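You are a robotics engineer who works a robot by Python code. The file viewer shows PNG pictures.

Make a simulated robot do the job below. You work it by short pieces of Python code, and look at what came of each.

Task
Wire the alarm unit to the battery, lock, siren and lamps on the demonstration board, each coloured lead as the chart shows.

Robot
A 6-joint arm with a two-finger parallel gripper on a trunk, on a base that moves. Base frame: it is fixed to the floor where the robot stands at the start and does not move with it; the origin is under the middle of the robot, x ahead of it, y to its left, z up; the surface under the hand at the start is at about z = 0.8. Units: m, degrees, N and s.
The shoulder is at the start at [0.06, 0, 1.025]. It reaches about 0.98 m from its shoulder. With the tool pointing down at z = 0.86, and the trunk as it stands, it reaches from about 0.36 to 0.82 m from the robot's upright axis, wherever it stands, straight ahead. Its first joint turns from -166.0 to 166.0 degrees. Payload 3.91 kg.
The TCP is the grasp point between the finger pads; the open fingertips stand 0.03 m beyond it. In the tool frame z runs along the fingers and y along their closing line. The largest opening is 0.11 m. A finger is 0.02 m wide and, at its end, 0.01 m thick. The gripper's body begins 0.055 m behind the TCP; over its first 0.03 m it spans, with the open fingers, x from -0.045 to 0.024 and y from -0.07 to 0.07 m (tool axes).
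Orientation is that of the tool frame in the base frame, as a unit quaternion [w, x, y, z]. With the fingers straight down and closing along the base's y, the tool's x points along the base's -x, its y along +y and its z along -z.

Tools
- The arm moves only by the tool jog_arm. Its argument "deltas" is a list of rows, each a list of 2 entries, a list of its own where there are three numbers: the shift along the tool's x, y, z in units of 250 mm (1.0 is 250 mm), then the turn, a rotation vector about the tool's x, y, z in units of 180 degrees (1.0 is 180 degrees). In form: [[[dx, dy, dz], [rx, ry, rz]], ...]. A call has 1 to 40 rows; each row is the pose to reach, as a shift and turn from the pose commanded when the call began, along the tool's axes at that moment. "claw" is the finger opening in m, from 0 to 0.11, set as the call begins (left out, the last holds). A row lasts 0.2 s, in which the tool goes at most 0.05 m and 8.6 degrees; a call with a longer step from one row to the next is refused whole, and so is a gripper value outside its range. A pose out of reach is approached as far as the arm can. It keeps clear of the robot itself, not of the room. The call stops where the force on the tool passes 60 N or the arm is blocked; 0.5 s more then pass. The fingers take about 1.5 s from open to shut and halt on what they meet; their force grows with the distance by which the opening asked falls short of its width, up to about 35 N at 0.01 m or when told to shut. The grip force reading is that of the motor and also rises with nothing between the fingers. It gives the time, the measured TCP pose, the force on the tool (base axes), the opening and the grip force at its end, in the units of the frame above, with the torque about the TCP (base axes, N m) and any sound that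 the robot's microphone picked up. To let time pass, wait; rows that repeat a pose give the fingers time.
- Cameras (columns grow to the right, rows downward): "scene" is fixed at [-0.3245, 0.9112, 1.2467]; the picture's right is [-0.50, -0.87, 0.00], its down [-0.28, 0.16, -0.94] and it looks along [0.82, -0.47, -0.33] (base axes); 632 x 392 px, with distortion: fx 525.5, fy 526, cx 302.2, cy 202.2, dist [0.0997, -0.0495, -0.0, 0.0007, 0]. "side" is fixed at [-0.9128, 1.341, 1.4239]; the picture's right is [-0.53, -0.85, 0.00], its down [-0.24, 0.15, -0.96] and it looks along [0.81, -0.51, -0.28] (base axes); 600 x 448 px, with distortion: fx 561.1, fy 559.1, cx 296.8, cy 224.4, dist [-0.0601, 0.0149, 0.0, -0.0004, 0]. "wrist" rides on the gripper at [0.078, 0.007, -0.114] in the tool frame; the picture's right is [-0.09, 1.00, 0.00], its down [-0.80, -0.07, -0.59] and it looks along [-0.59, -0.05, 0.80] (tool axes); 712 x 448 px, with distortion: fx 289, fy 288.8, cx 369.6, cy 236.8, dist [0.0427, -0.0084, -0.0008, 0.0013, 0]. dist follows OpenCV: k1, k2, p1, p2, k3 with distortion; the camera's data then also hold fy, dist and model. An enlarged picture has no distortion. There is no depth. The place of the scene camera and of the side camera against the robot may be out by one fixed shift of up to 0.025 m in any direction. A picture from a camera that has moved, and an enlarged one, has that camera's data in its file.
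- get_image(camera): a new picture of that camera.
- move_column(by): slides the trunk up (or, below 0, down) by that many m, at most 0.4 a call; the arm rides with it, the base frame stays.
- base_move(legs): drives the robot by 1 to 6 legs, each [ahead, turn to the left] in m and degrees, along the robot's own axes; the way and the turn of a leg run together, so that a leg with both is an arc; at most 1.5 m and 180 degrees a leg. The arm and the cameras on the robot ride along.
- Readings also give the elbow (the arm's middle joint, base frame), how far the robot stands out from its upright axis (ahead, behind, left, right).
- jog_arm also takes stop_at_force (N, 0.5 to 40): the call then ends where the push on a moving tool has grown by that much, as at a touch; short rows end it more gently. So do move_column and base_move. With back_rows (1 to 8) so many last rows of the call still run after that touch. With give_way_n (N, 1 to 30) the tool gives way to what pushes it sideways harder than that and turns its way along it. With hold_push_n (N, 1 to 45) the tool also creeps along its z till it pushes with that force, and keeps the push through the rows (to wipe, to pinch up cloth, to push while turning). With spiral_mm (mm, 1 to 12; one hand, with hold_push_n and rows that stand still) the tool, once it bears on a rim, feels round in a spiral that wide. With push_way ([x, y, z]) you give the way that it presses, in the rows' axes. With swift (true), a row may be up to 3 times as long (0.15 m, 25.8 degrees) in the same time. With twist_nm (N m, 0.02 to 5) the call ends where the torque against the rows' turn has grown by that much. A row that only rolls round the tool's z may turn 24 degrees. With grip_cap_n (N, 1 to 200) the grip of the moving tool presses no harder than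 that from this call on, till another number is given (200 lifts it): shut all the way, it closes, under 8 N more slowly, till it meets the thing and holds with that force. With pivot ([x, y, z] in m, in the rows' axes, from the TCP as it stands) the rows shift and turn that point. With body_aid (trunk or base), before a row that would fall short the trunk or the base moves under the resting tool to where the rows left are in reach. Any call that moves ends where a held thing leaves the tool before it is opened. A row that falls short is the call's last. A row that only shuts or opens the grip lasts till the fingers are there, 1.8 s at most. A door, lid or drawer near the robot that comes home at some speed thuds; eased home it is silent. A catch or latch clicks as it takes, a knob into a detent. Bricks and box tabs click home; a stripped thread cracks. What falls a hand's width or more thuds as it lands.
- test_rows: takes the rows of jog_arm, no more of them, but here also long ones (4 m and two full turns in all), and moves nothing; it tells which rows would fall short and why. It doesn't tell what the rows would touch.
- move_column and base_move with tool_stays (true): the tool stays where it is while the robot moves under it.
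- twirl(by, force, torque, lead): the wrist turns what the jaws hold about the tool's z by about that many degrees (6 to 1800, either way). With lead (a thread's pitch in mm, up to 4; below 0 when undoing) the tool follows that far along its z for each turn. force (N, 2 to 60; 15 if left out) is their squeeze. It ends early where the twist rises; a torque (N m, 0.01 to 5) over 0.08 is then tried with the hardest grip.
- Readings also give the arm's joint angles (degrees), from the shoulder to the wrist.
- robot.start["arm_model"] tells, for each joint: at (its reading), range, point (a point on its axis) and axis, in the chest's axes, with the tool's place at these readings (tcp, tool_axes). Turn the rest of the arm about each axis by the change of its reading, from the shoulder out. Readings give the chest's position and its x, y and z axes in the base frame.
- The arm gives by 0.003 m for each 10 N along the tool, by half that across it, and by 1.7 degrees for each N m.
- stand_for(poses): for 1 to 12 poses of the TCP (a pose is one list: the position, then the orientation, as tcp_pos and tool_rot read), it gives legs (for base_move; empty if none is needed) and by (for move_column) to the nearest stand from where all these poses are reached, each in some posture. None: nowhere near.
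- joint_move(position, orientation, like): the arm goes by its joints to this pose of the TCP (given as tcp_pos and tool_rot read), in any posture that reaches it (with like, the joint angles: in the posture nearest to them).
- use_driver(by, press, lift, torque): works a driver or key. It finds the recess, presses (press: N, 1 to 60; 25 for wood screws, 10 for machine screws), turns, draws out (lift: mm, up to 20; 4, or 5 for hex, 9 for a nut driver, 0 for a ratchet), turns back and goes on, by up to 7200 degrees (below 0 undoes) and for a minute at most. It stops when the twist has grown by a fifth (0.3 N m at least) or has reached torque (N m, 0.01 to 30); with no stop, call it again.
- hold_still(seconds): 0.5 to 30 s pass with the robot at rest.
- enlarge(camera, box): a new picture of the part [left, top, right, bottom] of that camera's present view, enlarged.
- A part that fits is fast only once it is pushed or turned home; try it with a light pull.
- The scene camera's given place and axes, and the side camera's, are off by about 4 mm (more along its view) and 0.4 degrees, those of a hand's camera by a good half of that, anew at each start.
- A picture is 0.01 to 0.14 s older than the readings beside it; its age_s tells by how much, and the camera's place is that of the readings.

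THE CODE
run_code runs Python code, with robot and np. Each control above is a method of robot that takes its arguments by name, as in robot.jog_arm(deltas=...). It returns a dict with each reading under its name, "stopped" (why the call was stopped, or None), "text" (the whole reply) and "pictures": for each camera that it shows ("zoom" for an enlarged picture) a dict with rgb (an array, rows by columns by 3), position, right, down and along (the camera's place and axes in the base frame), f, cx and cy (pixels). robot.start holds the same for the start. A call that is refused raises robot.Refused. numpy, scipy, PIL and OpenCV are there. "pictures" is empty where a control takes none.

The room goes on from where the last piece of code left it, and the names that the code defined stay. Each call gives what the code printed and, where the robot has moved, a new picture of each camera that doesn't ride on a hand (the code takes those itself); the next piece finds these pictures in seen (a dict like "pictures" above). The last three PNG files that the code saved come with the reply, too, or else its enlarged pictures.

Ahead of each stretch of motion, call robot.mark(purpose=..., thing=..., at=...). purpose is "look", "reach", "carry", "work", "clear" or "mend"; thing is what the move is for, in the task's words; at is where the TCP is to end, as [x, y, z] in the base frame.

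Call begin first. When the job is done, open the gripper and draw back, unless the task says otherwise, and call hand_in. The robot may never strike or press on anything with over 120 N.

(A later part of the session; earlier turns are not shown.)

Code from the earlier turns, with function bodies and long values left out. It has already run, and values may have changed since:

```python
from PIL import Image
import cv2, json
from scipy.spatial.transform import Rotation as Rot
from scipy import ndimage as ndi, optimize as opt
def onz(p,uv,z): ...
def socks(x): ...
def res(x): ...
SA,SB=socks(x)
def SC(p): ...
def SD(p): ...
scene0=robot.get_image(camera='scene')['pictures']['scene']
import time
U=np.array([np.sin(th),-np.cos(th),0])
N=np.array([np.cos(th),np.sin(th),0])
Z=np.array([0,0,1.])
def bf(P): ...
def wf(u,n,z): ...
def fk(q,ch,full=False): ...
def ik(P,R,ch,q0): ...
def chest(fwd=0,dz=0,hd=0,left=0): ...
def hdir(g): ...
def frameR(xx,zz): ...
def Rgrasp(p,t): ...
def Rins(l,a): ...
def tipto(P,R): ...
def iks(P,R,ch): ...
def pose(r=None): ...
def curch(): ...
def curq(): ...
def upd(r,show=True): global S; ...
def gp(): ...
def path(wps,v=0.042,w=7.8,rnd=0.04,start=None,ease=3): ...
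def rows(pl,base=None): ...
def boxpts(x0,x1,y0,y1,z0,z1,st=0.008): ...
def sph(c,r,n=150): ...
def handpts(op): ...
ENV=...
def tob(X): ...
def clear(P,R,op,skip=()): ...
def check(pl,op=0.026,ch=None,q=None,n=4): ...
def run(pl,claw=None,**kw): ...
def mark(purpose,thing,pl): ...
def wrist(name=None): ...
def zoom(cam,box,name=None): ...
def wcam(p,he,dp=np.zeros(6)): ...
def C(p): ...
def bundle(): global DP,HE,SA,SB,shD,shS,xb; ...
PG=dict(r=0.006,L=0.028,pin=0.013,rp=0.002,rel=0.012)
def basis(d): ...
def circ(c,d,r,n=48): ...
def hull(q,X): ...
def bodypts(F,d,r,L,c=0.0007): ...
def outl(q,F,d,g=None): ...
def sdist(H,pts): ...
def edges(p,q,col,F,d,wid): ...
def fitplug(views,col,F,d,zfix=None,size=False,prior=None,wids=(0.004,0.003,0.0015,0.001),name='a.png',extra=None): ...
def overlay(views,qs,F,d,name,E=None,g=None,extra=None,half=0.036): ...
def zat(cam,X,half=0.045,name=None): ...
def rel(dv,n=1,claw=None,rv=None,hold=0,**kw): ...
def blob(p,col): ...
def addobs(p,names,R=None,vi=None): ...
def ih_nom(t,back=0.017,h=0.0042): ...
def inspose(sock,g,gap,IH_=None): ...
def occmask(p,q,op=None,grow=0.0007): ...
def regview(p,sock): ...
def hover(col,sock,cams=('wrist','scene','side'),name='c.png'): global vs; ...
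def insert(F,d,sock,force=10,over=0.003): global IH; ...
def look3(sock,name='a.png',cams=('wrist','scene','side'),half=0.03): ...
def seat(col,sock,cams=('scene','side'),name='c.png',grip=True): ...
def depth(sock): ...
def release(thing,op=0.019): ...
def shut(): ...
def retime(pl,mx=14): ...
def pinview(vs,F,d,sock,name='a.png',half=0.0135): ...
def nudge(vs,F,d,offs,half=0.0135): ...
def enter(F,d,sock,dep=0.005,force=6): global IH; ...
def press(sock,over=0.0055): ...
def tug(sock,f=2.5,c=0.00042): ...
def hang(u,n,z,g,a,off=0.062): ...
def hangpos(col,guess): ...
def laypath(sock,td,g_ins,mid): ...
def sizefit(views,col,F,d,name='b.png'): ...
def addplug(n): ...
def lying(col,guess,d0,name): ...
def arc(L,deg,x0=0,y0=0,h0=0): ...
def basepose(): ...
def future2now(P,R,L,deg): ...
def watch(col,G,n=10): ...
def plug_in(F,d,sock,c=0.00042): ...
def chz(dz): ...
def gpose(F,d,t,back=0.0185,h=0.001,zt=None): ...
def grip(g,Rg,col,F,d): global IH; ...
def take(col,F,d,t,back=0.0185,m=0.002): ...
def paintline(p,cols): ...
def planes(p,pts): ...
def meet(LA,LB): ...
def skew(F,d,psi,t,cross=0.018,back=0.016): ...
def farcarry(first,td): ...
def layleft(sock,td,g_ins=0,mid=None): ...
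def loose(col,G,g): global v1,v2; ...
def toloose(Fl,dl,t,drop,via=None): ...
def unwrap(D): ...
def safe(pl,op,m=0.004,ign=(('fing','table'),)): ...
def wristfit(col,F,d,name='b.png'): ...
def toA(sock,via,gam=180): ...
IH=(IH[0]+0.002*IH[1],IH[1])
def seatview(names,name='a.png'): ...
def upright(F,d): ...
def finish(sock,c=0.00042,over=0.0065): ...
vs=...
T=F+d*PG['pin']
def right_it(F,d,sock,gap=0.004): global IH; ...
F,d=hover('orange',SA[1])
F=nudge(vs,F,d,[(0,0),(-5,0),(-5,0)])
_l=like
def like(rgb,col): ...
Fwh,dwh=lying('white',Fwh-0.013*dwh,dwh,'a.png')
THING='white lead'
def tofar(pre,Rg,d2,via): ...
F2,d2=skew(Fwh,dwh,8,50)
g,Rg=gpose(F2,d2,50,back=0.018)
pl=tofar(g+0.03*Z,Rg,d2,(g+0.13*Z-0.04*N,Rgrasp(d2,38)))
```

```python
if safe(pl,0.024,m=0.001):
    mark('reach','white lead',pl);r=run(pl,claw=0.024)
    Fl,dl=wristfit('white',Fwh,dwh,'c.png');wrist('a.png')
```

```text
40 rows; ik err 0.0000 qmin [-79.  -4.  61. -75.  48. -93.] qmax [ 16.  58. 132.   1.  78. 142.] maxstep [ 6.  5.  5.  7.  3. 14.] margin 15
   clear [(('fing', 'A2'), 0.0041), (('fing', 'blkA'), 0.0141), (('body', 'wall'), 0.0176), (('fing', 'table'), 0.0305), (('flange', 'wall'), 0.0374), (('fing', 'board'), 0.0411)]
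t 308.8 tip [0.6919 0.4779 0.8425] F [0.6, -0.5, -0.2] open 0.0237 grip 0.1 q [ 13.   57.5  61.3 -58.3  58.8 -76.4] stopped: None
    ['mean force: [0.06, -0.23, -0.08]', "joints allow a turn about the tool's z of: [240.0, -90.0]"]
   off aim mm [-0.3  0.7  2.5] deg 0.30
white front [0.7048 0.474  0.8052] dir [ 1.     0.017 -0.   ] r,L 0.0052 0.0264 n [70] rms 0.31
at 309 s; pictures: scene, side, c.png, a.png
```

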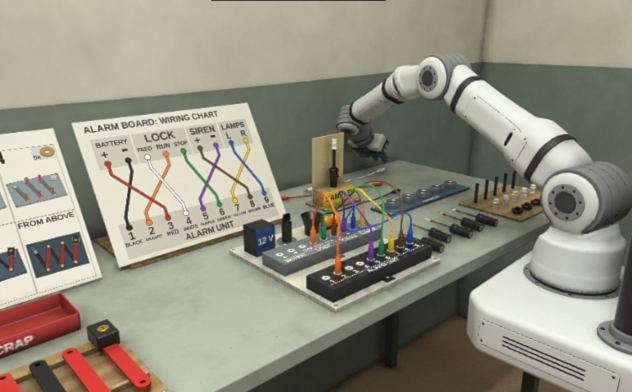

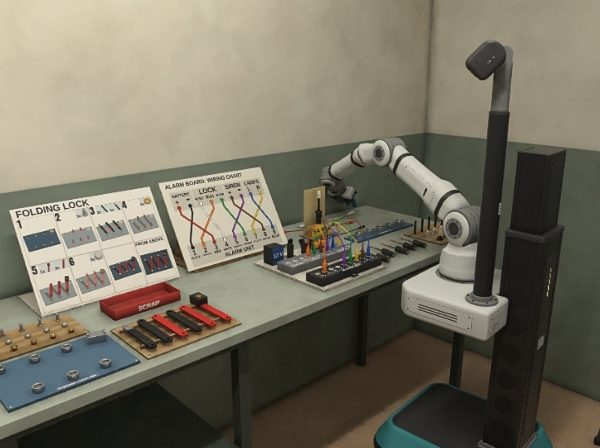

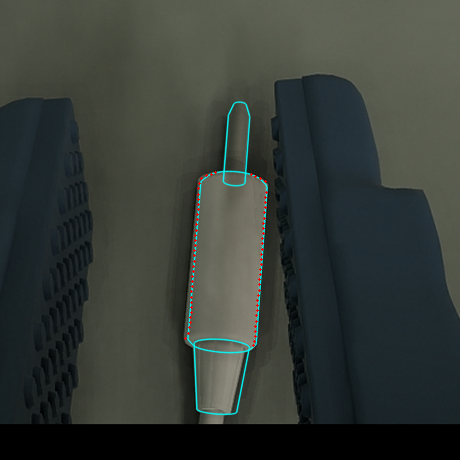

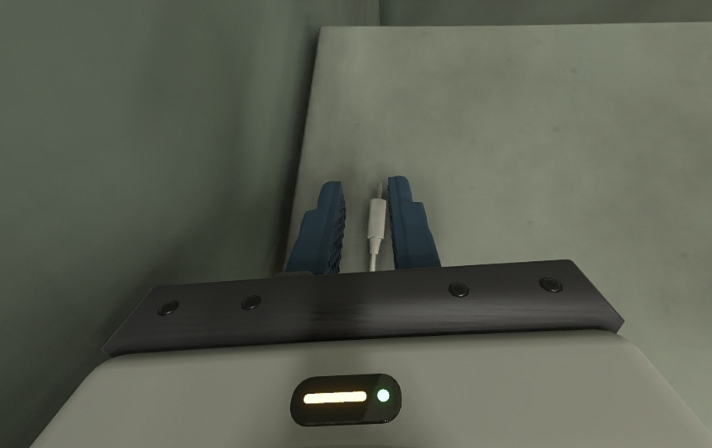

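```python
F2,d2=skew(Fl,dl,5,50)
ok=take('white',F2,d2,50,back=0.018)
def farcarry(first,td,tl=15):
    return retime(path(first+[(wf(0.50,0.29,1.22),Rgrasp(hdir(-42),28)),(wf(0.15,0.29,1.22),Rgrasp(hdir(-5),28)),(wf(td[0]+0.07,0.19,1.18),Rgrasp(hdir(0),30)),(wf(td[0],td[1]+0.064,1.11),Rgrasp(hdir(0),tl))],v=0.034,ease=9,rnd=0.07))
if ok:
    g0,R0=gp()
    pl=farcarry([(g0+0.05*Z-0.006*N,R0),(wf(0.66,0.46,0.98),Rgrasp(hdir(-75),45)),(wf(0.585,0.45,1.12),Rgrasp(hdir(-65),42)),(wf(0.56,0.40,1.20),Rgrasp(hdir(-55),35))],(-0.18,0.04));pl+=[pl[-1]]
    okp=safe(pl,0.01)
```

```text
5 rows; ik err 0.0000 qmin [ 13.  58.  60. -59.  59. -76.] qmax [ 13.  61.  61. -58.  61. -73.] maxstep [0. 1. 1. 0. 1. 1.] margin 54
   clear [(('fing', 'table'), 0.0009), (('body', 'wall'), 0.0184), (('body', 'table'), 0.0287), (('flange', 'wall'), 0.0328), (('flange', 'sampleP'), 0.0423), (('fing', 'wall'), 0.0448)]
t 310.1 tip [0.6923 0.4746 0.8118] F [-0.5, -0.2, 0.7] open 0.0237 grip 0.0 q [ 12.8  60.8  59.8 -58.8  60.3 -73.1] stopped: None
    ["joints allow a turn about the tool's z of: [240.0, -100.0]"]
   off aim mm [ 0.7 -1.2  1.3] deg 0.23
   correct mm [-0.7  1.3 -1.7]
t 311.0 tip [0.6892 0.473  0.8097] F [-0.5, -0.4, 0.5] open 0.0096 grip 35.1 q [ 12.7  60.7  60.3 -58.9  60.2 -72.7] stopped: None
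    ['mean force: [-0.34, 0.0, 0.4]', "joints allow a turn about the tool's z of: [240.0, -100.0]"]
   corner z 0.8001 in hand (array([0.0061, 0.    , 0.0413]), array([0.641 , 0.    , 0.7676]))
47 rows; ik err 0.0000 qmin [ -60.    6.   37.  -59.   60. -141.] qmax [ 13.  61.  78. -13.  94. -73.] maxstep [4. 5. 5. 4. 2. 6.] margin 21
   clear [(('fing', 'table'), 0.0038), (('body', 'wall'), 0.0207), (('body', 'table'), 0.0314), (('flange', 'wall'), 0.0346), (('flange', 'sampleP'), 0.0375), (('fing', 'wall'), 0.055)]
at 311 s; pictures: scene, side, c.png
```

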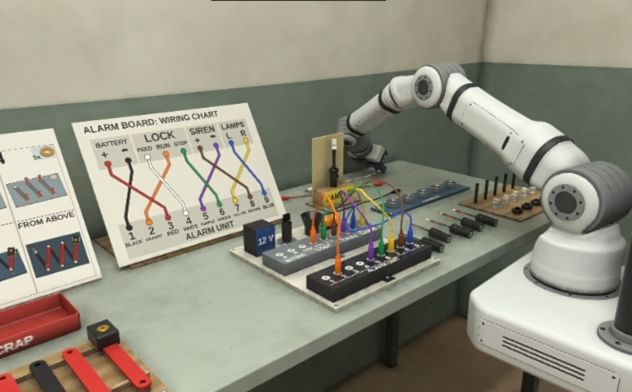

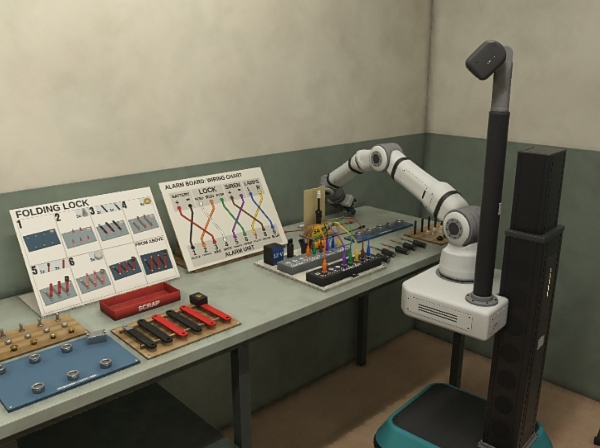

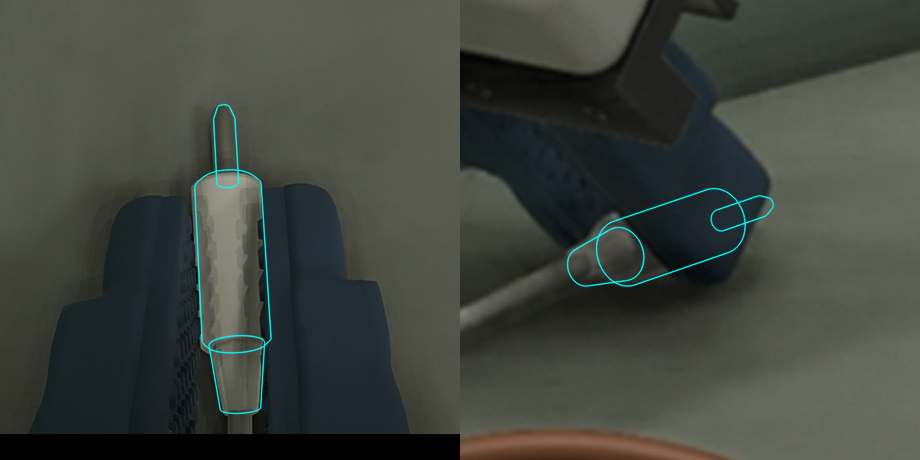

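```python
def farcarry(first,td,tl=15):
    for v in np.arange(0.034,0.049,0.001):
        pl=retime(path(first+[(wf(0.50,0.29,1.22),Rgrasp(hdir(-42),28)),(wf(0.15,0.29,1.22),Rgrasp(hdir(-5),28)),(wf(td[0]+0.07,0.19,1.18),Rgrasp(hdir(0),30)),(wf(td[0],td[1]+0.064,1.11),Rgrasp(hdir(0),tl))],v=v,ease=8,rnd=0.08))
        if len(pl)<=40: break
    return pl
pl=farcarry([(g0+0.05*Z-0.006*N,R0),(wf(0.66,0.46,0.98),Rgrasp(hdir(-75),45)),(wf(0.585,0.45,1.12),Rgrasp(hdir(-65),42)),(wf(0.56,0.40,1.20),Rgrasp(hdir(-55),35))],(-0.18,0.04))
if safe(pl,0.01):
    mark('carry','white lead',pl);r=run(pl)
    G=wf(-0.18,0.04,0.875)
    v=zat('scene',G,0.12,'a.png');_=zoom('scene',[270,140,420,235],'c.png')
```

```text
40 rows; ik err 0.0000 qmin [ -60.    6.   37.  -59.   60. -141.] qmax [ 13.  61.  78. -13.  94. -73.] maxstep [4. 6. 6. 4. 3. 6.] margin 21
   clear [(('fing', 'table'), 0.0049), (('body', 'wall'), 0.0208), (('body', 'table'), 0.0325), (('flange', 'wall'), 0.0348), (('flange', 'sampleP'), 0.0365), (('fing', 'wall'), 0.0551)]
t 319.7 tip [-0.1782  0.1048  1.1118] F [0.3, 0.2, 0.2] open 0.0096 grip 35.4 q [ -60.    42.4   35.9  -13.5   95.  -118. ] stopped: None
    ["joints allow a turn about the tool's z of: [290.0, -50.0]"]
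   off aim mm [ 1.1 -1.5  1.8] deg 0.36
at 320 s; pictures: scene, side, a.png, c.png
```

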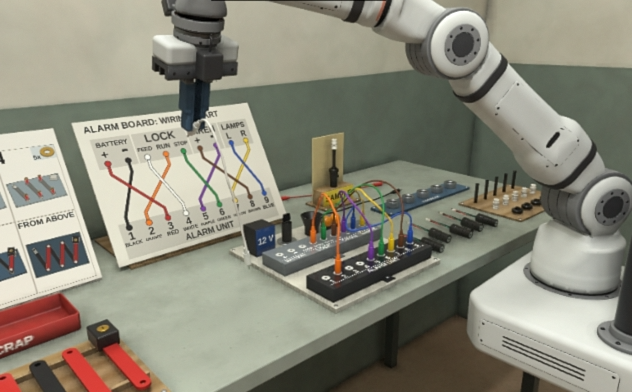

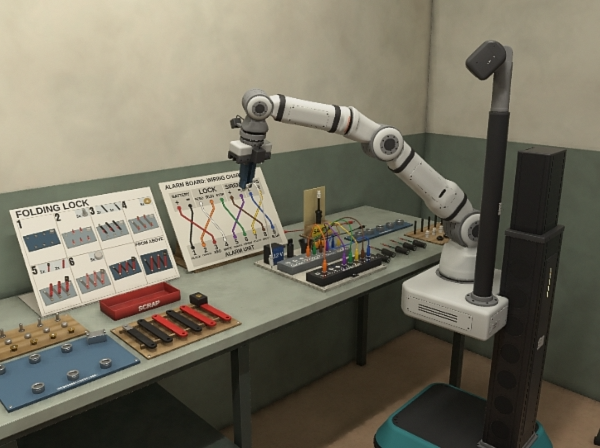

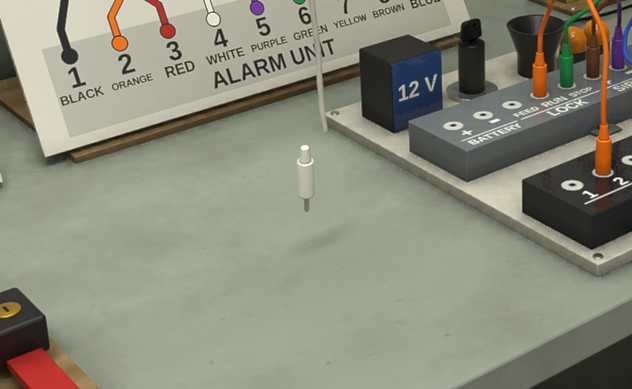

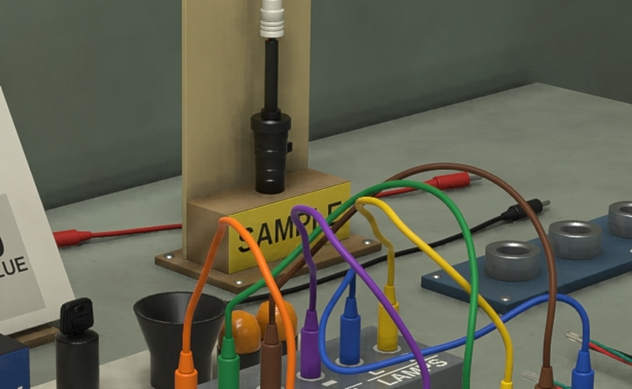

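```python
v=zat('scene',G,0.12,'a.png');time.sleep(0.5);v=zat('scene',G,0.08,'b.png');w=zat('wrist',G,0.06,'c.png')
```

```text
at 325 s; pictures: a.png, b.png, c.png
```

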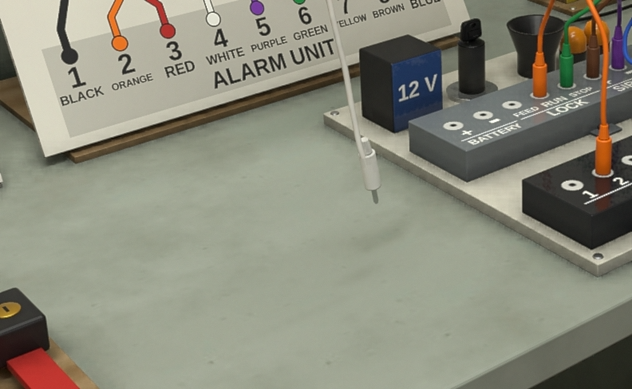

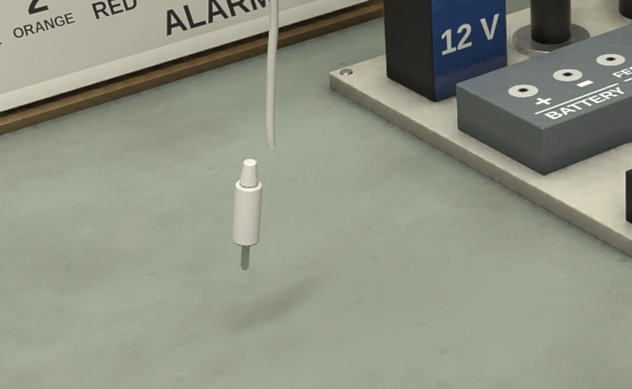

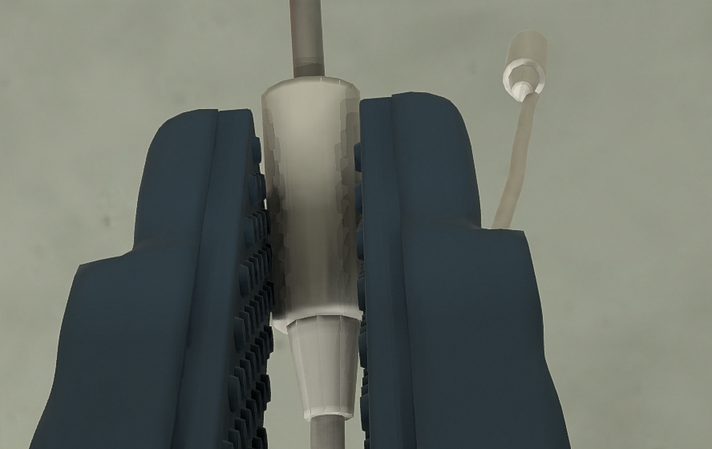

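```python
import inspect
print(ENV)
a=robot.get_image(camera='scene')['pictures']['scene'];b=robot.get_image(camera='side')['pictures']['side']
Image.fromarray(a['rgb']).resize((1264,784),Image.BICUBIC).save('a.png');Image.fromarray(b['rgb']).resize((1200,896),Image.BICUBIC).save('b.png')
print(bf(gp()[0]))
```

```text
{'table': (-1.5, 0.85, -0.088, 0.534, 0.76, 0.8), 'board': (-0.033, 0.263, -0.055, 0.27, 0.8, 0.809), 'blkA': (-0.02, 0.253, -0.04, 0.03, 0.8, 0.836), 'blkB': (-0.02, 0.253, 0.09, 0.16, 0.8, 0.836), 'batt': (-0.022, 0.037, 0.198, 0.247, 0.8, 0.872), 'key': (0.078, 0.104, 0.205, 0.232, 0.8, 0.88), 'horn': (0.125, 0.18, 0.19, 0.25, 0.8, 0.865), 'lamps': (0.19, 0.25, 0.2, 0.235, 0.8, 0.85), 'sample': (0.295, 0.435, 0.315, 0.4, 0.8, 0.85), 'sampleP': (0.295, 0.435, 0.34, 0.392, 0.8, 0.985), 'jig': (0.39, 0.75, np.float64(0.1792), 0.255, 0.8, 0.809), 'pig': (0.29, 0.54, -0.025, 0.05, 0.8, 0.826), 'peg': (0.59, 0.85, -0.045, 0.125, 0.8, 0.87), 'wall': (-2, 1.4, 0.548, 0.8, 0, 2), 'keybox': (-0.375, -0.335, 0.075, 0.118, 0.8, 0.841), 'scrap': (-0.6, -0.356, 0.18, 0.28, 0.8, 0.836), 'rings': (0.425, 0.72, 0.198, 0.24, 0.8, 0.827), 'B7': (np.float64(0.1689), np.float64(0.1795), np.float64(0.1264), np.float64(0.137), 0.836, 0.88), 'B8': (np.float64(0.198), np.float64(0.2086), np.float64(0.1264), np.float64(0.137), 0.836, 0.88), 'B9': (np.float64(0.227), np.float64(0.2376), np.float64(0.1264), np.float64(0.137), 0.836, 0.88), 'A5': (np.float64(0.111), np.float64(0.1216), np.float64(-0.0039), np.float64(0.0067), 0.836, 0.88), 'A9': (np.float64(0.2272), np.float64(0.2378), np.float64(-0.0037), np.float64(0.0069), 0.836, 0.88), 'A7': (np.float64(0.1691), np.float64(0.1797), np.float64(-0.0038), np.float64(0.0068000000000000005), 0.836, 0.88), 'tray': (-0.6, -0.325, -0.055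, 0.105, 0.8, 0.825), 'chart2': (-0.7, -0.27, 0.322, 0.5, 0.8, 1.1), 'B6': (np.float64(0.1399), np.float64(0.1505), np.float64(0.1263), np.float64(0.1369), 0.836, 0.88), 'A8': (np.float64(0.1982), np.float64(0.20879999999999999), np.float64(-0.0038), np.float64(0.0068000000000000005), 0.836, 0.88), 'B5': (np.float64(0.1109), np.float64(0.1215), np.float64(0.1263), np.float64(0.1369), 0.836, 0.88), 'A6': (np.float64(0.1401), np.float64(0.1507), np.float64(-0.0039), np.float64(0.0067), 0.836, 0.88), 'B4': (np.float64(0.0818), np.float64(0.0924), np.float64(0.1262), np.float64(0.1368), 0.836, 0.88), 'A2': (np.float64(0.0239), np.float64(0.0345), np.float64(-0.004), np.float64(0.0066), 0.836, 0.88)}
[-0.1782  0.1048  1.1118]
at 329 s; pictures: a.png, b.png
```

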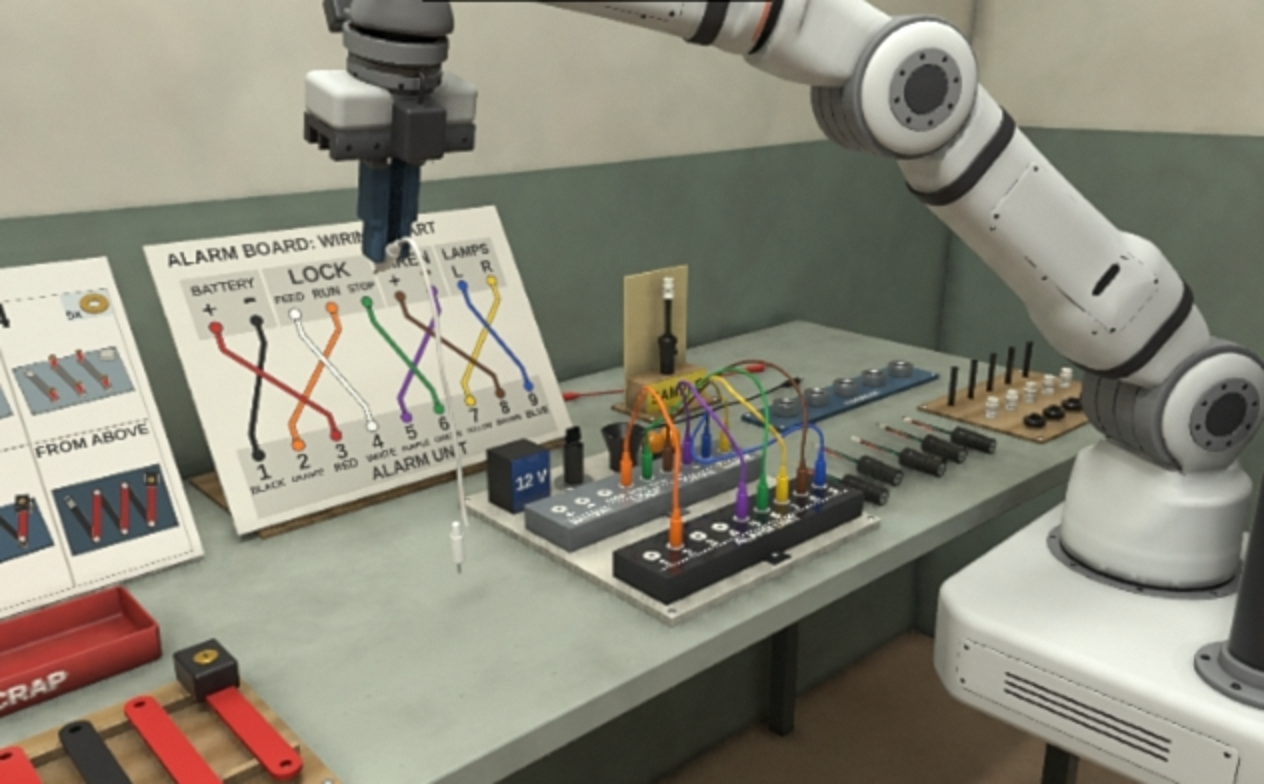

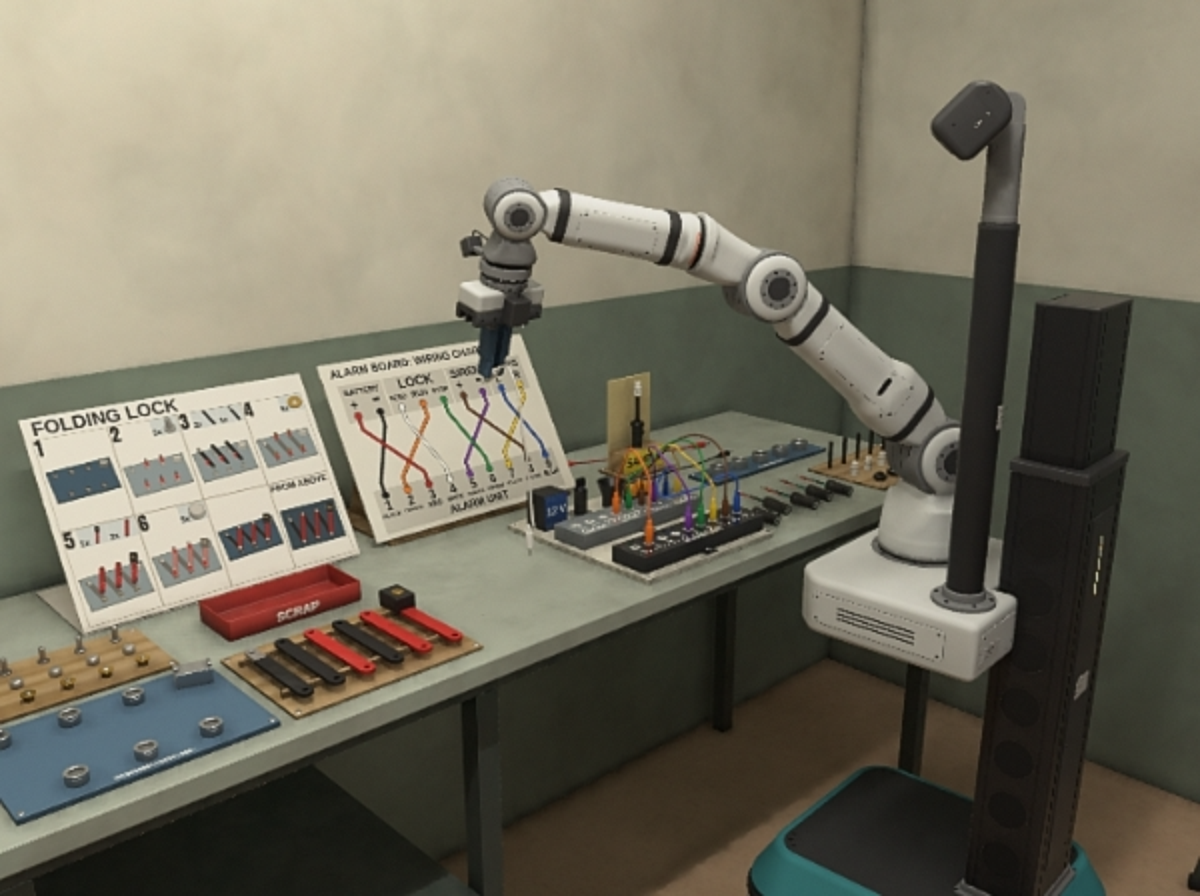

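```python
r=upd(robot.hold_still(seconds=10))
G=wf(-0.18,0.04,0.875)
ims=[]
for i in range(6):
    v=zat('scene',G,0.05);p=v['rgb'];h,w=p.shape[:2];m=min(h,w)
    ims.append(cv2.resize(p[(h-m)//2:(h+m)//2,(w-m)//2:(w+m)//2],(330,330)))
Image.fromarray(np.vstack([np.hstack(ims[:3]),np.hstack(ims[3:])])).save('a.png')
pl=layleft(SB[2],(-0.18,0.04));print(safe(pl,0.0096))
```

```text
t 342.9 tip [-0.1781  0.1048  1.1117] F [-0.4, 0.4, -1.3] open 0.0096 grip 34.8 q [ -60.    42.4   35.9  -13.5   95.  -118. ] stopped: None
    ['mean force: [0.01, 0.01, -0.27]']
20 rows; ik err 0.0000 qmin [ -60.   35.   32.  -14.   84. -153.] qmax [ -30.   47.   80.   21.  100. -118.] maxstep [2. 4. 9. 5. 5. 3.] margin 15
   clear [(('fing', 'B4'), 0.0089), (('fing', 'blkB'), 0.0271), (('fing', 'batt'), 0.0365), (('fing', 'key'), 0.0368), (('fing', 'B5'), 0.037), (('body', 'key'), 0.0381)]
True
at 343 s; pictures: scene, side, a.png
```

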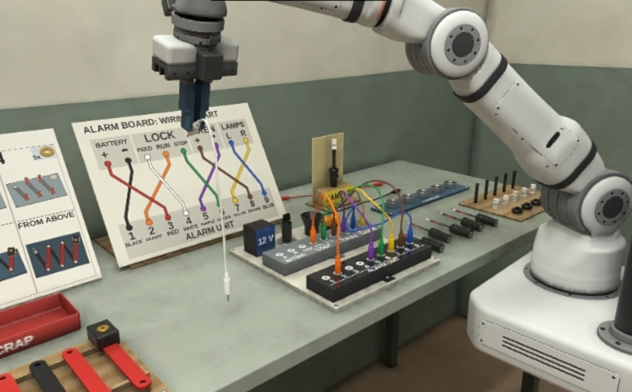

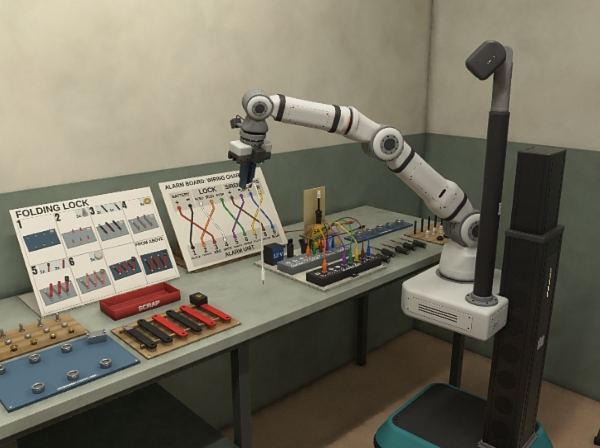

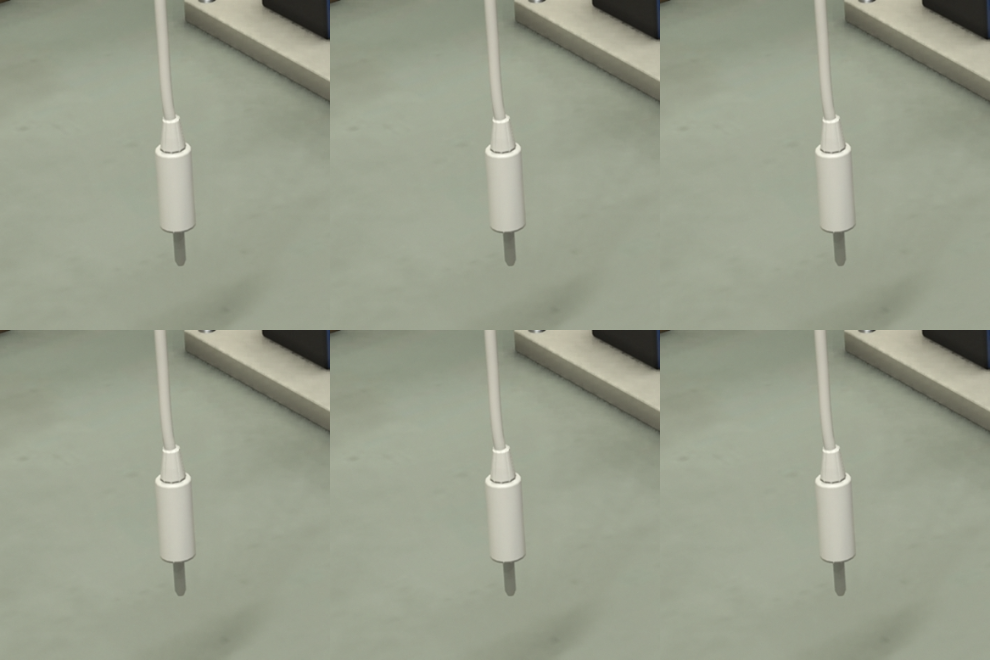

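```python
pl=layleft(SB[2],(-0.18,0.04));pl+=[pl[-1]]*2
mark('carry',THING,pl);r=run(pl)
F,d=hover('white',SB[2]);pinview(vs,F,d,SB[2])
```

```text
t 347.6 tip [0.0553 0.1367 0.8693] F [1.1, -0.2, 0.2] open 0.0096 grip 35.3 q [ -29.7   43.3   79.9   20.8   91.2 -152.8] stopped: None
    ['mean force: [0.13, -0.21, -0.09]', "joints allow a turn about the tool's z of: [320.0, -20.0]"]
   off aim mm [ 0.1  2.8 -2.5] deg 0.47
wrist ring shift mm [-0.1  0. ] area 0.88; scene ring not registered None; side ring not registered 1.31; 
white front [0.0544 0.1326 0.8564] dir [-0.007  0.018 -1.   ] r,L 0.0052 0.0264 n [0, 27, 27] rms 0.62
tip - socket (u,n,z) mm [-3.76  1.4   7.49] tilt 1.1 in hand [ 0.0051 -0.0008  0.0395] [ 0.6506 -0.0017  0.7594]
px per mm 17.0
at 348 s; pictures: scene, side, c.png, a.png
```

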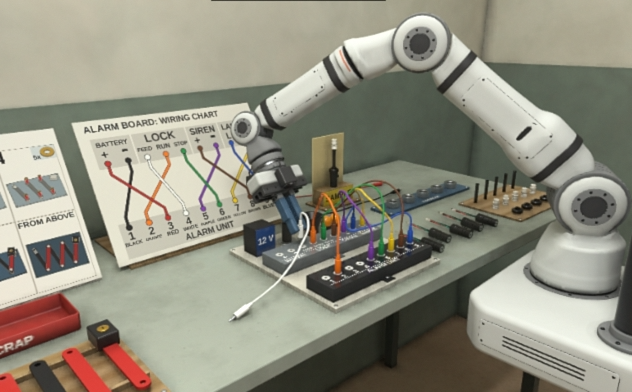

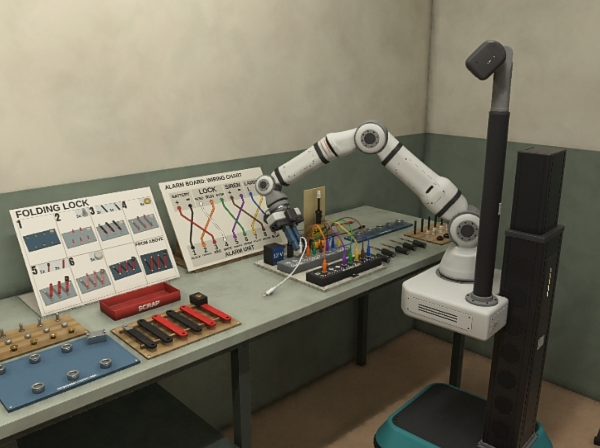

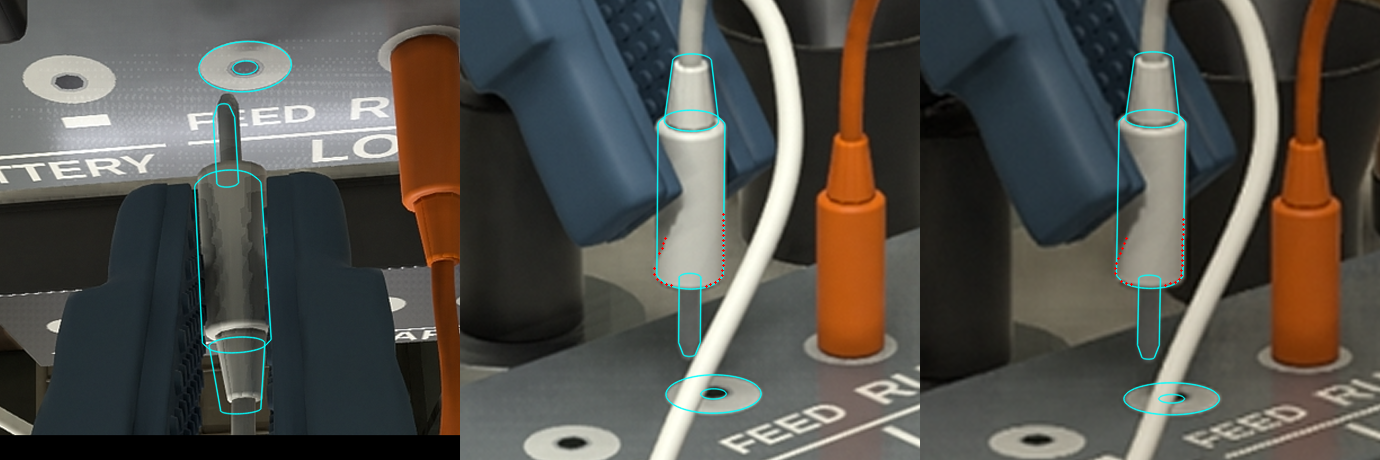

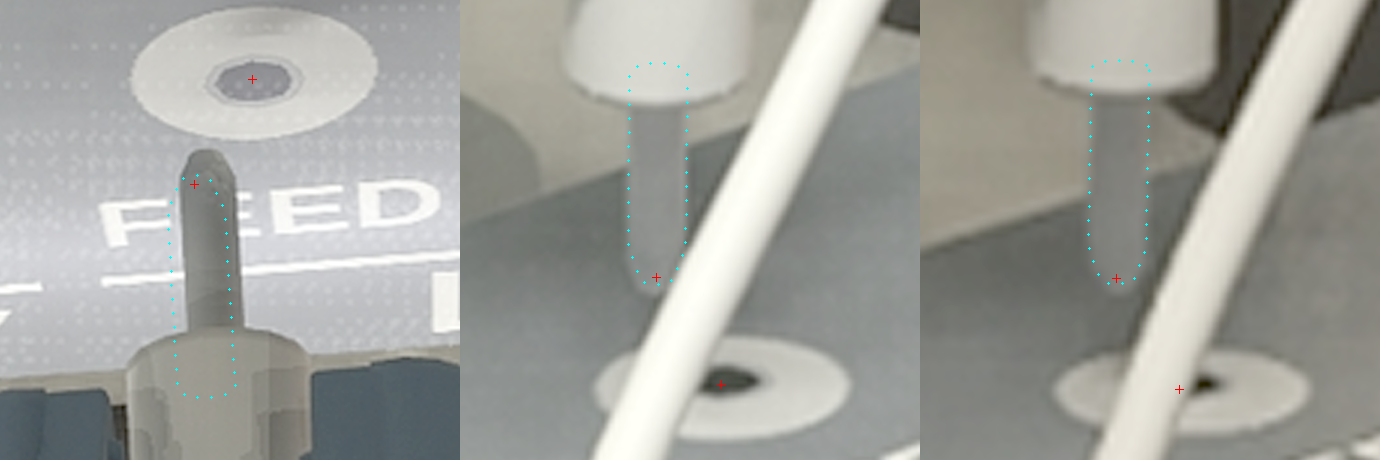

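```python
F2=nudge(vs,F,d,[(9,-26),(-1,9),(-3,9)]);e=F2+d*PG['pin']-SB[2];print(np.round([e@U*1e3,e@N*1e3,e[2]*1e3],2))
pinview(vs,F2,d,SB[2]);overlay(vs,[v['q'] for v in vs],F2,d,'c.png')
P,R=pose();print(R.T@(F2-P))
```

```text
[-3.08  2.35  6.45]
px per mm 17.0
[ 0.0065 -0.0001  0.0397]
at 348 s; pictures: a.png, c.png
```

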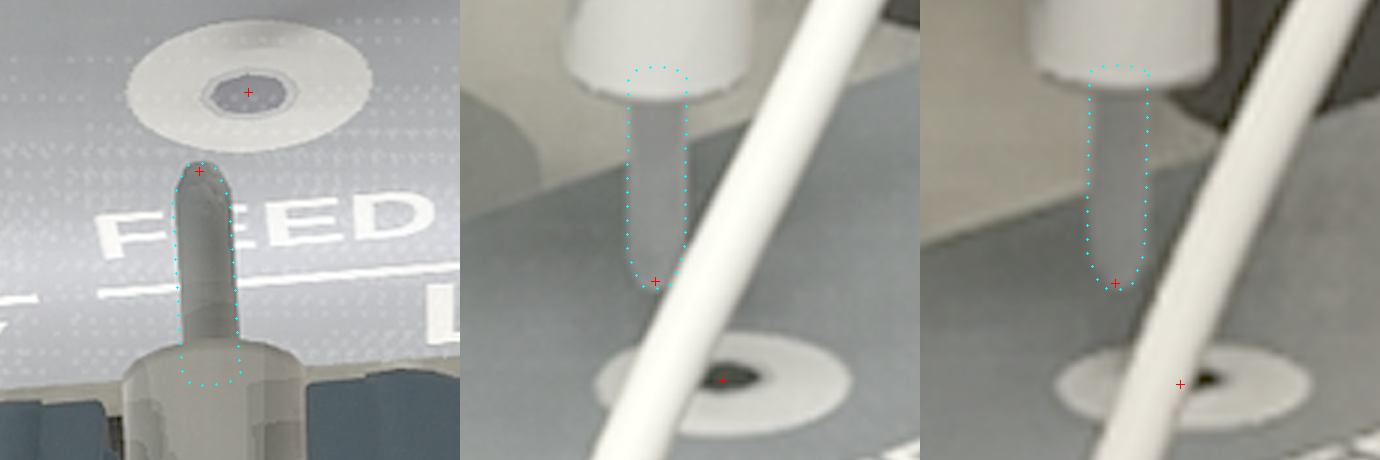

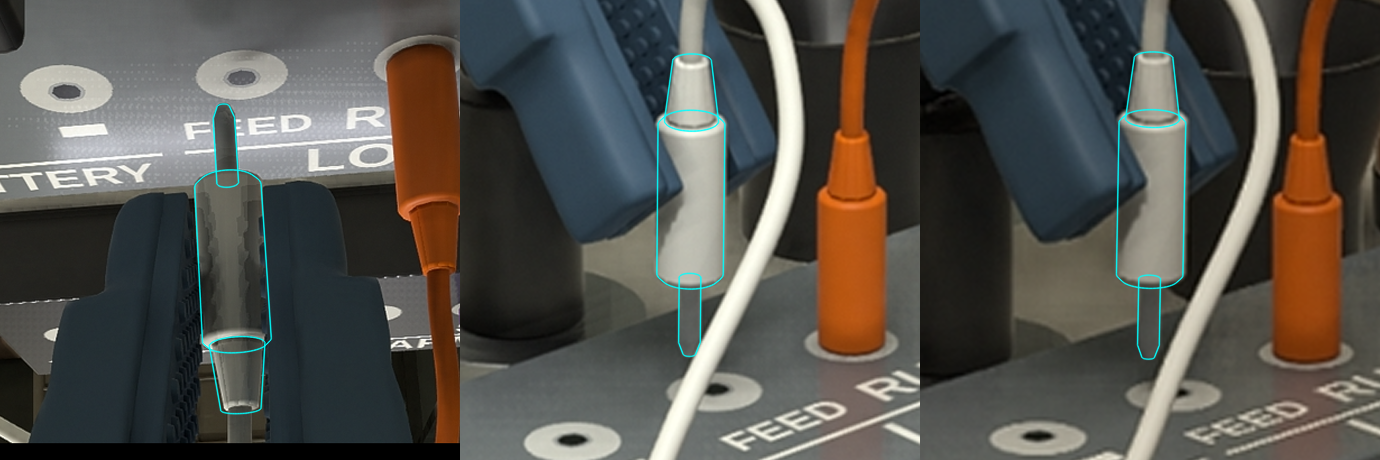

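```python
ok=plug_in(F2,d,SB[2],c=0.00045);print(ok);look3(SB[2])
```

```text
tip - socket [-3.08  2.35  6.45]
t 348.8 tip [0.0581 0.1343 0.8602] F [-1.1, -0.2, 1.8] open 0.0096 grip 34.8 q [ -29.5   43.5   81.1   20.9   90.1 -153.5] stopped: None
    ["joints allow a turn about the tool's z of: [320.0, -10.0]"]
   front - socket mm [-0.17 -0.31 10.42]
t 350.2 tip [0.0586 0.1336 0.8495] F [1.7, 1.5, 15.3] open 0.0096 grip 35.1 q [ -29.4   44.7   81.    21.    89.5 -153.8] stopped: None
    ['mean force: [2.46, 1.24, 14.18]', "joints allow a turn about the tool's z of: [320.0, -10.0]", 'heard: snap']
   front - socket mm [ 0.35 -1.2  -0.25]
t 351.1 tip [0.0585 0.1335 0.8496] F [0.5, 2.9, -1.9] open 0.0096 grip 35.1 q [ -29.5   44.3   81.5   20.9   89.  -153.7] stopped: None
    ['mean force: [0.56, 2.26, -1.42]', "joints allow a turn about the tool's z of: [320.0, -10.0]"]
   front - socket mm [ 0.24 -1.21 -0.22]
snap True moved under pull mm 0.03
True
at 351 s; pictures: scene, side, a.png
```

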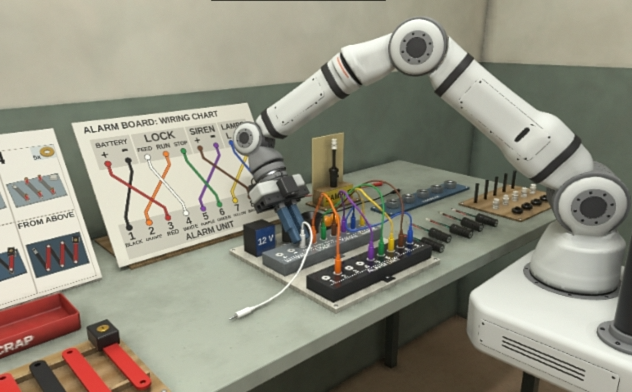

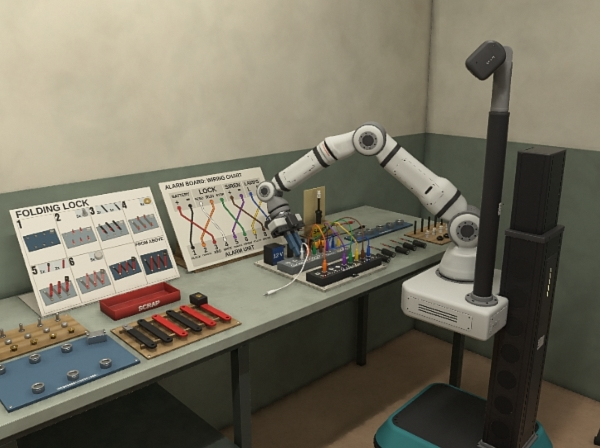

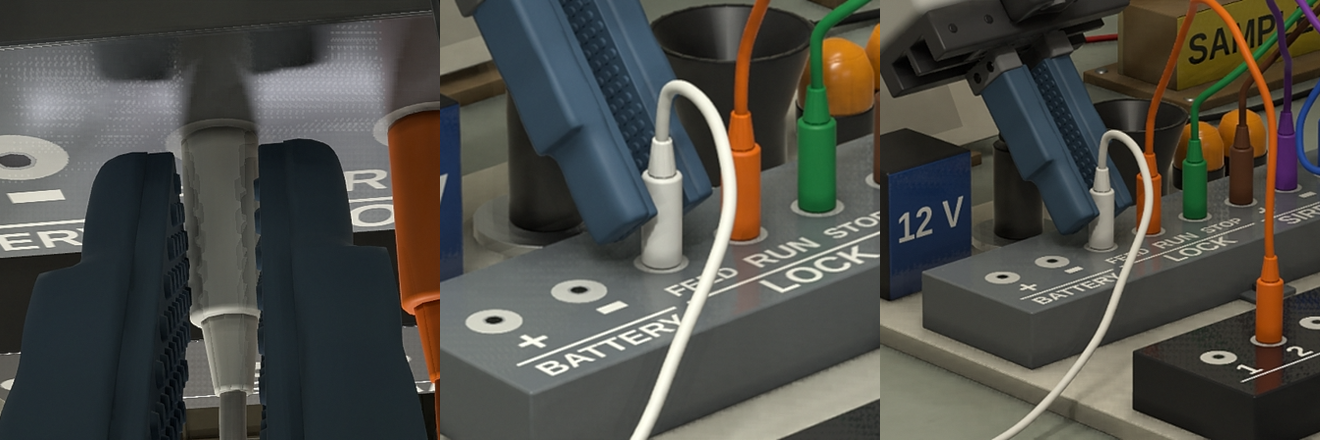

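```python
addplug('B3')
seat('orange',SB[3],grip=False)
sc=SC(scene0);G=onz(sc,np.array([242.,312.]),0.806);print(bf(G))
v1=zat('scene',G,0.04,'a.png');v2=zat('side',G,0.04,'b.png')
```

```text
orange front [0.0872 0.1314 0.8356] dir [-0.021  0.017 -1.   ] r,L 0.0052 0.0264 n [36, 65] rms 0.88
gap mm -0.39
[-0.1474  0.046   0.806 ]
at 351 s; pictures: c.png, a.png, b.png
```

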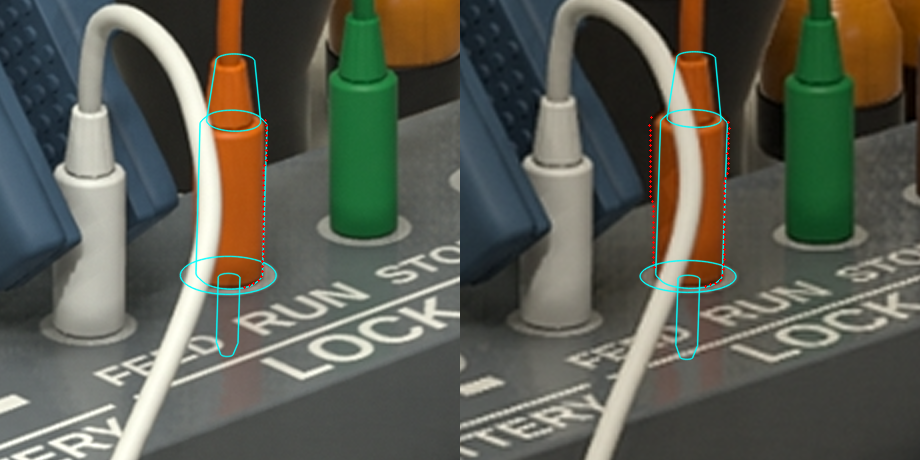

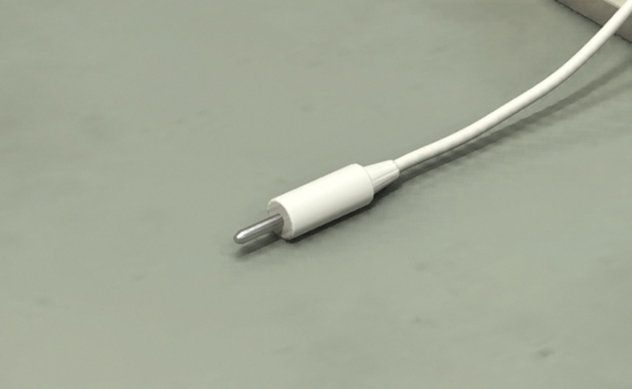

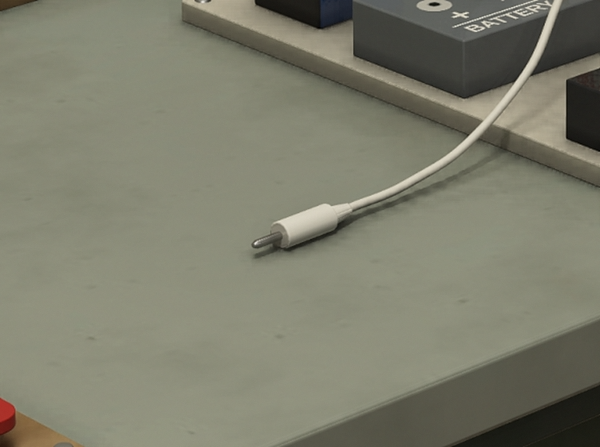

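```python
Fl,dl=loose('white',G,95)
print(np.degrees(np.arctan2(-dl@U,dl@N)))
dl0=np.array([dl[0],dl[1],0]);dl0/=np.linalg.norm(dl0)
pl=toloose(Fl,dl0,55,0);print(safe(pl,0.017,m=0.002))
```

```text
[-0.1443  0.0453  0.806 ]
white front [-0.1622  0.0438  0.8056] dir [-0.998  0.046 -0.053] r,L 0.0052 0.0264 n [29, 29] rms 0.19
87.37120458579818
43 rows; ik err 0.0000 qmin [ -53.   23.   73.   -0.   25. -154.] qmax [-29.  44. 119. 123.  93.  85.] maxstep [ 2.  4.  4. 14.  5. 11.] margin 18
   clear [(('fing', 'B3'), 0.0027), (('fing', 'B4'), 0.0047), (('fing', 'blkB'), 0.0165), (('fing', 'batt'), 0.0261), (('fing', 'key'), 0.0262), (('body', 'key'), 0.0273)]
True
at 351 s; pictures: scene, side, a.png, b.png
```

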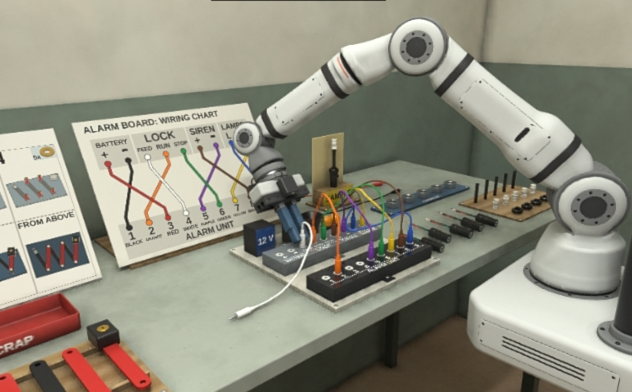

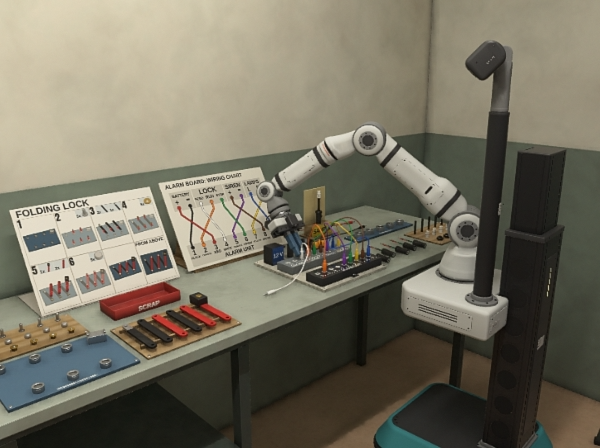

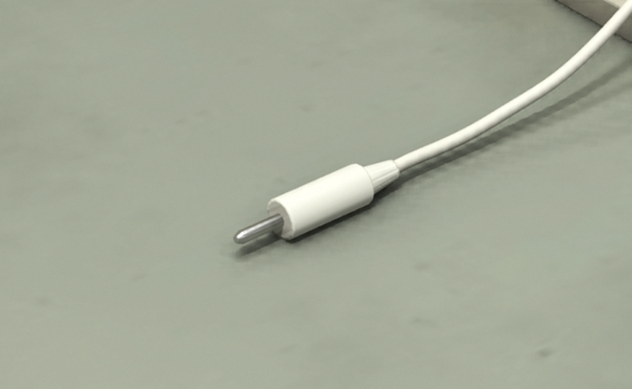

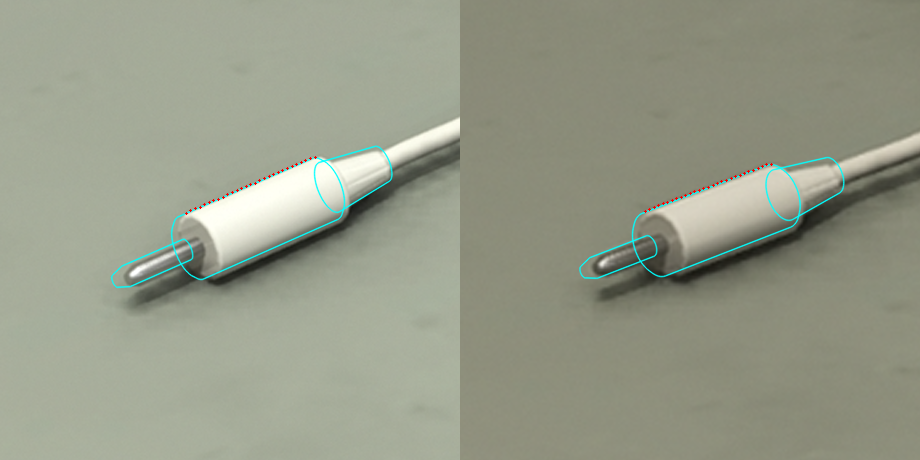

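```python
Fl=Fl-0.0012*dl0
release(THING,0.017)
pl=toloose(Fl,dl0,50,0);pl+=[pl[-1]]*2
if safe(pl,0.018,m=0.001):
    mark('reach',THING,pl)
    k=len(pl)-38
    r=run(pl[:max(k,7)])
    if not r['stopped']: r=run(pl[max(k,7):],claw=0.024)
    vw=zat('wrist',Fl,0.04,'a.png');vw['occ']=occmask(vw,C(vw))
    v1=zat('scene',Fl,0.04);v2=zat('side',Fl,0.04)
    overlay([vw,v1,v2],[C(v) for v in (vw,v1,v2)],Fl,dl,'b.png')
```

```text
t 351.7 tip [0.0578 0.1356 0.8513] F [0.1, -0.7, 0.0] open 0.0167 grip 0.1 q [ -29.5   44.2   81.4   20.9   89.2 -153.6] stopped: None
    ['mean force: [0.37, 0.99, -1.14]', "joints allow a turn about the tool's z of: [320.0, -10.0]"]
45 rows; ik err 0.0000 qmin [ -53.   24.   73.   -0.   23. -154.] qmax [-29.  44. 117. 114.  94.  93.] maxstep [ 2.  4.  4. 14.  5. 12.] margin 18
   clear [(('fing', 'B3'), 0.0034), (('fing', 'B4'), 0.005), (('fing', 'blkB'), 0.0181), (('fing', 'batt'), 0.0255), (('fing', 'key'), 0.0256), (('body', 'key'), 0.0289)]
t 353.6 tip [0.0176 0.1806 0.986 ] F [-0.5, 0.2, 0.1] open 0.0167 grip 0.0 q [ -35.2   29.5   77.2    8.6   79.4 -119.8] stopped: None
    ["joints allow a turn about the tool's z of: [290.0, -50.0]"]
   off aim mm [-1.7  0.5 -0.3] deg 0.53
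t 361.3 tip [-0.1455  0.0434  0.8398] F [0.3, 0.5, 0.6] open 0.024 grip 0.2 q [-49.7  30.2 117.2 114.4  27.4  39.8] stopped: None
    ['mean force: [0.4, 0.15, 0.03]', "joints allow a turn about the tool's z of: [130.0, -210.0]"]
   off aim mm [ 0.3 -1.  -0.2] deg 0.46
at 361 s; pictures: scene, side, a.png, b.png
```

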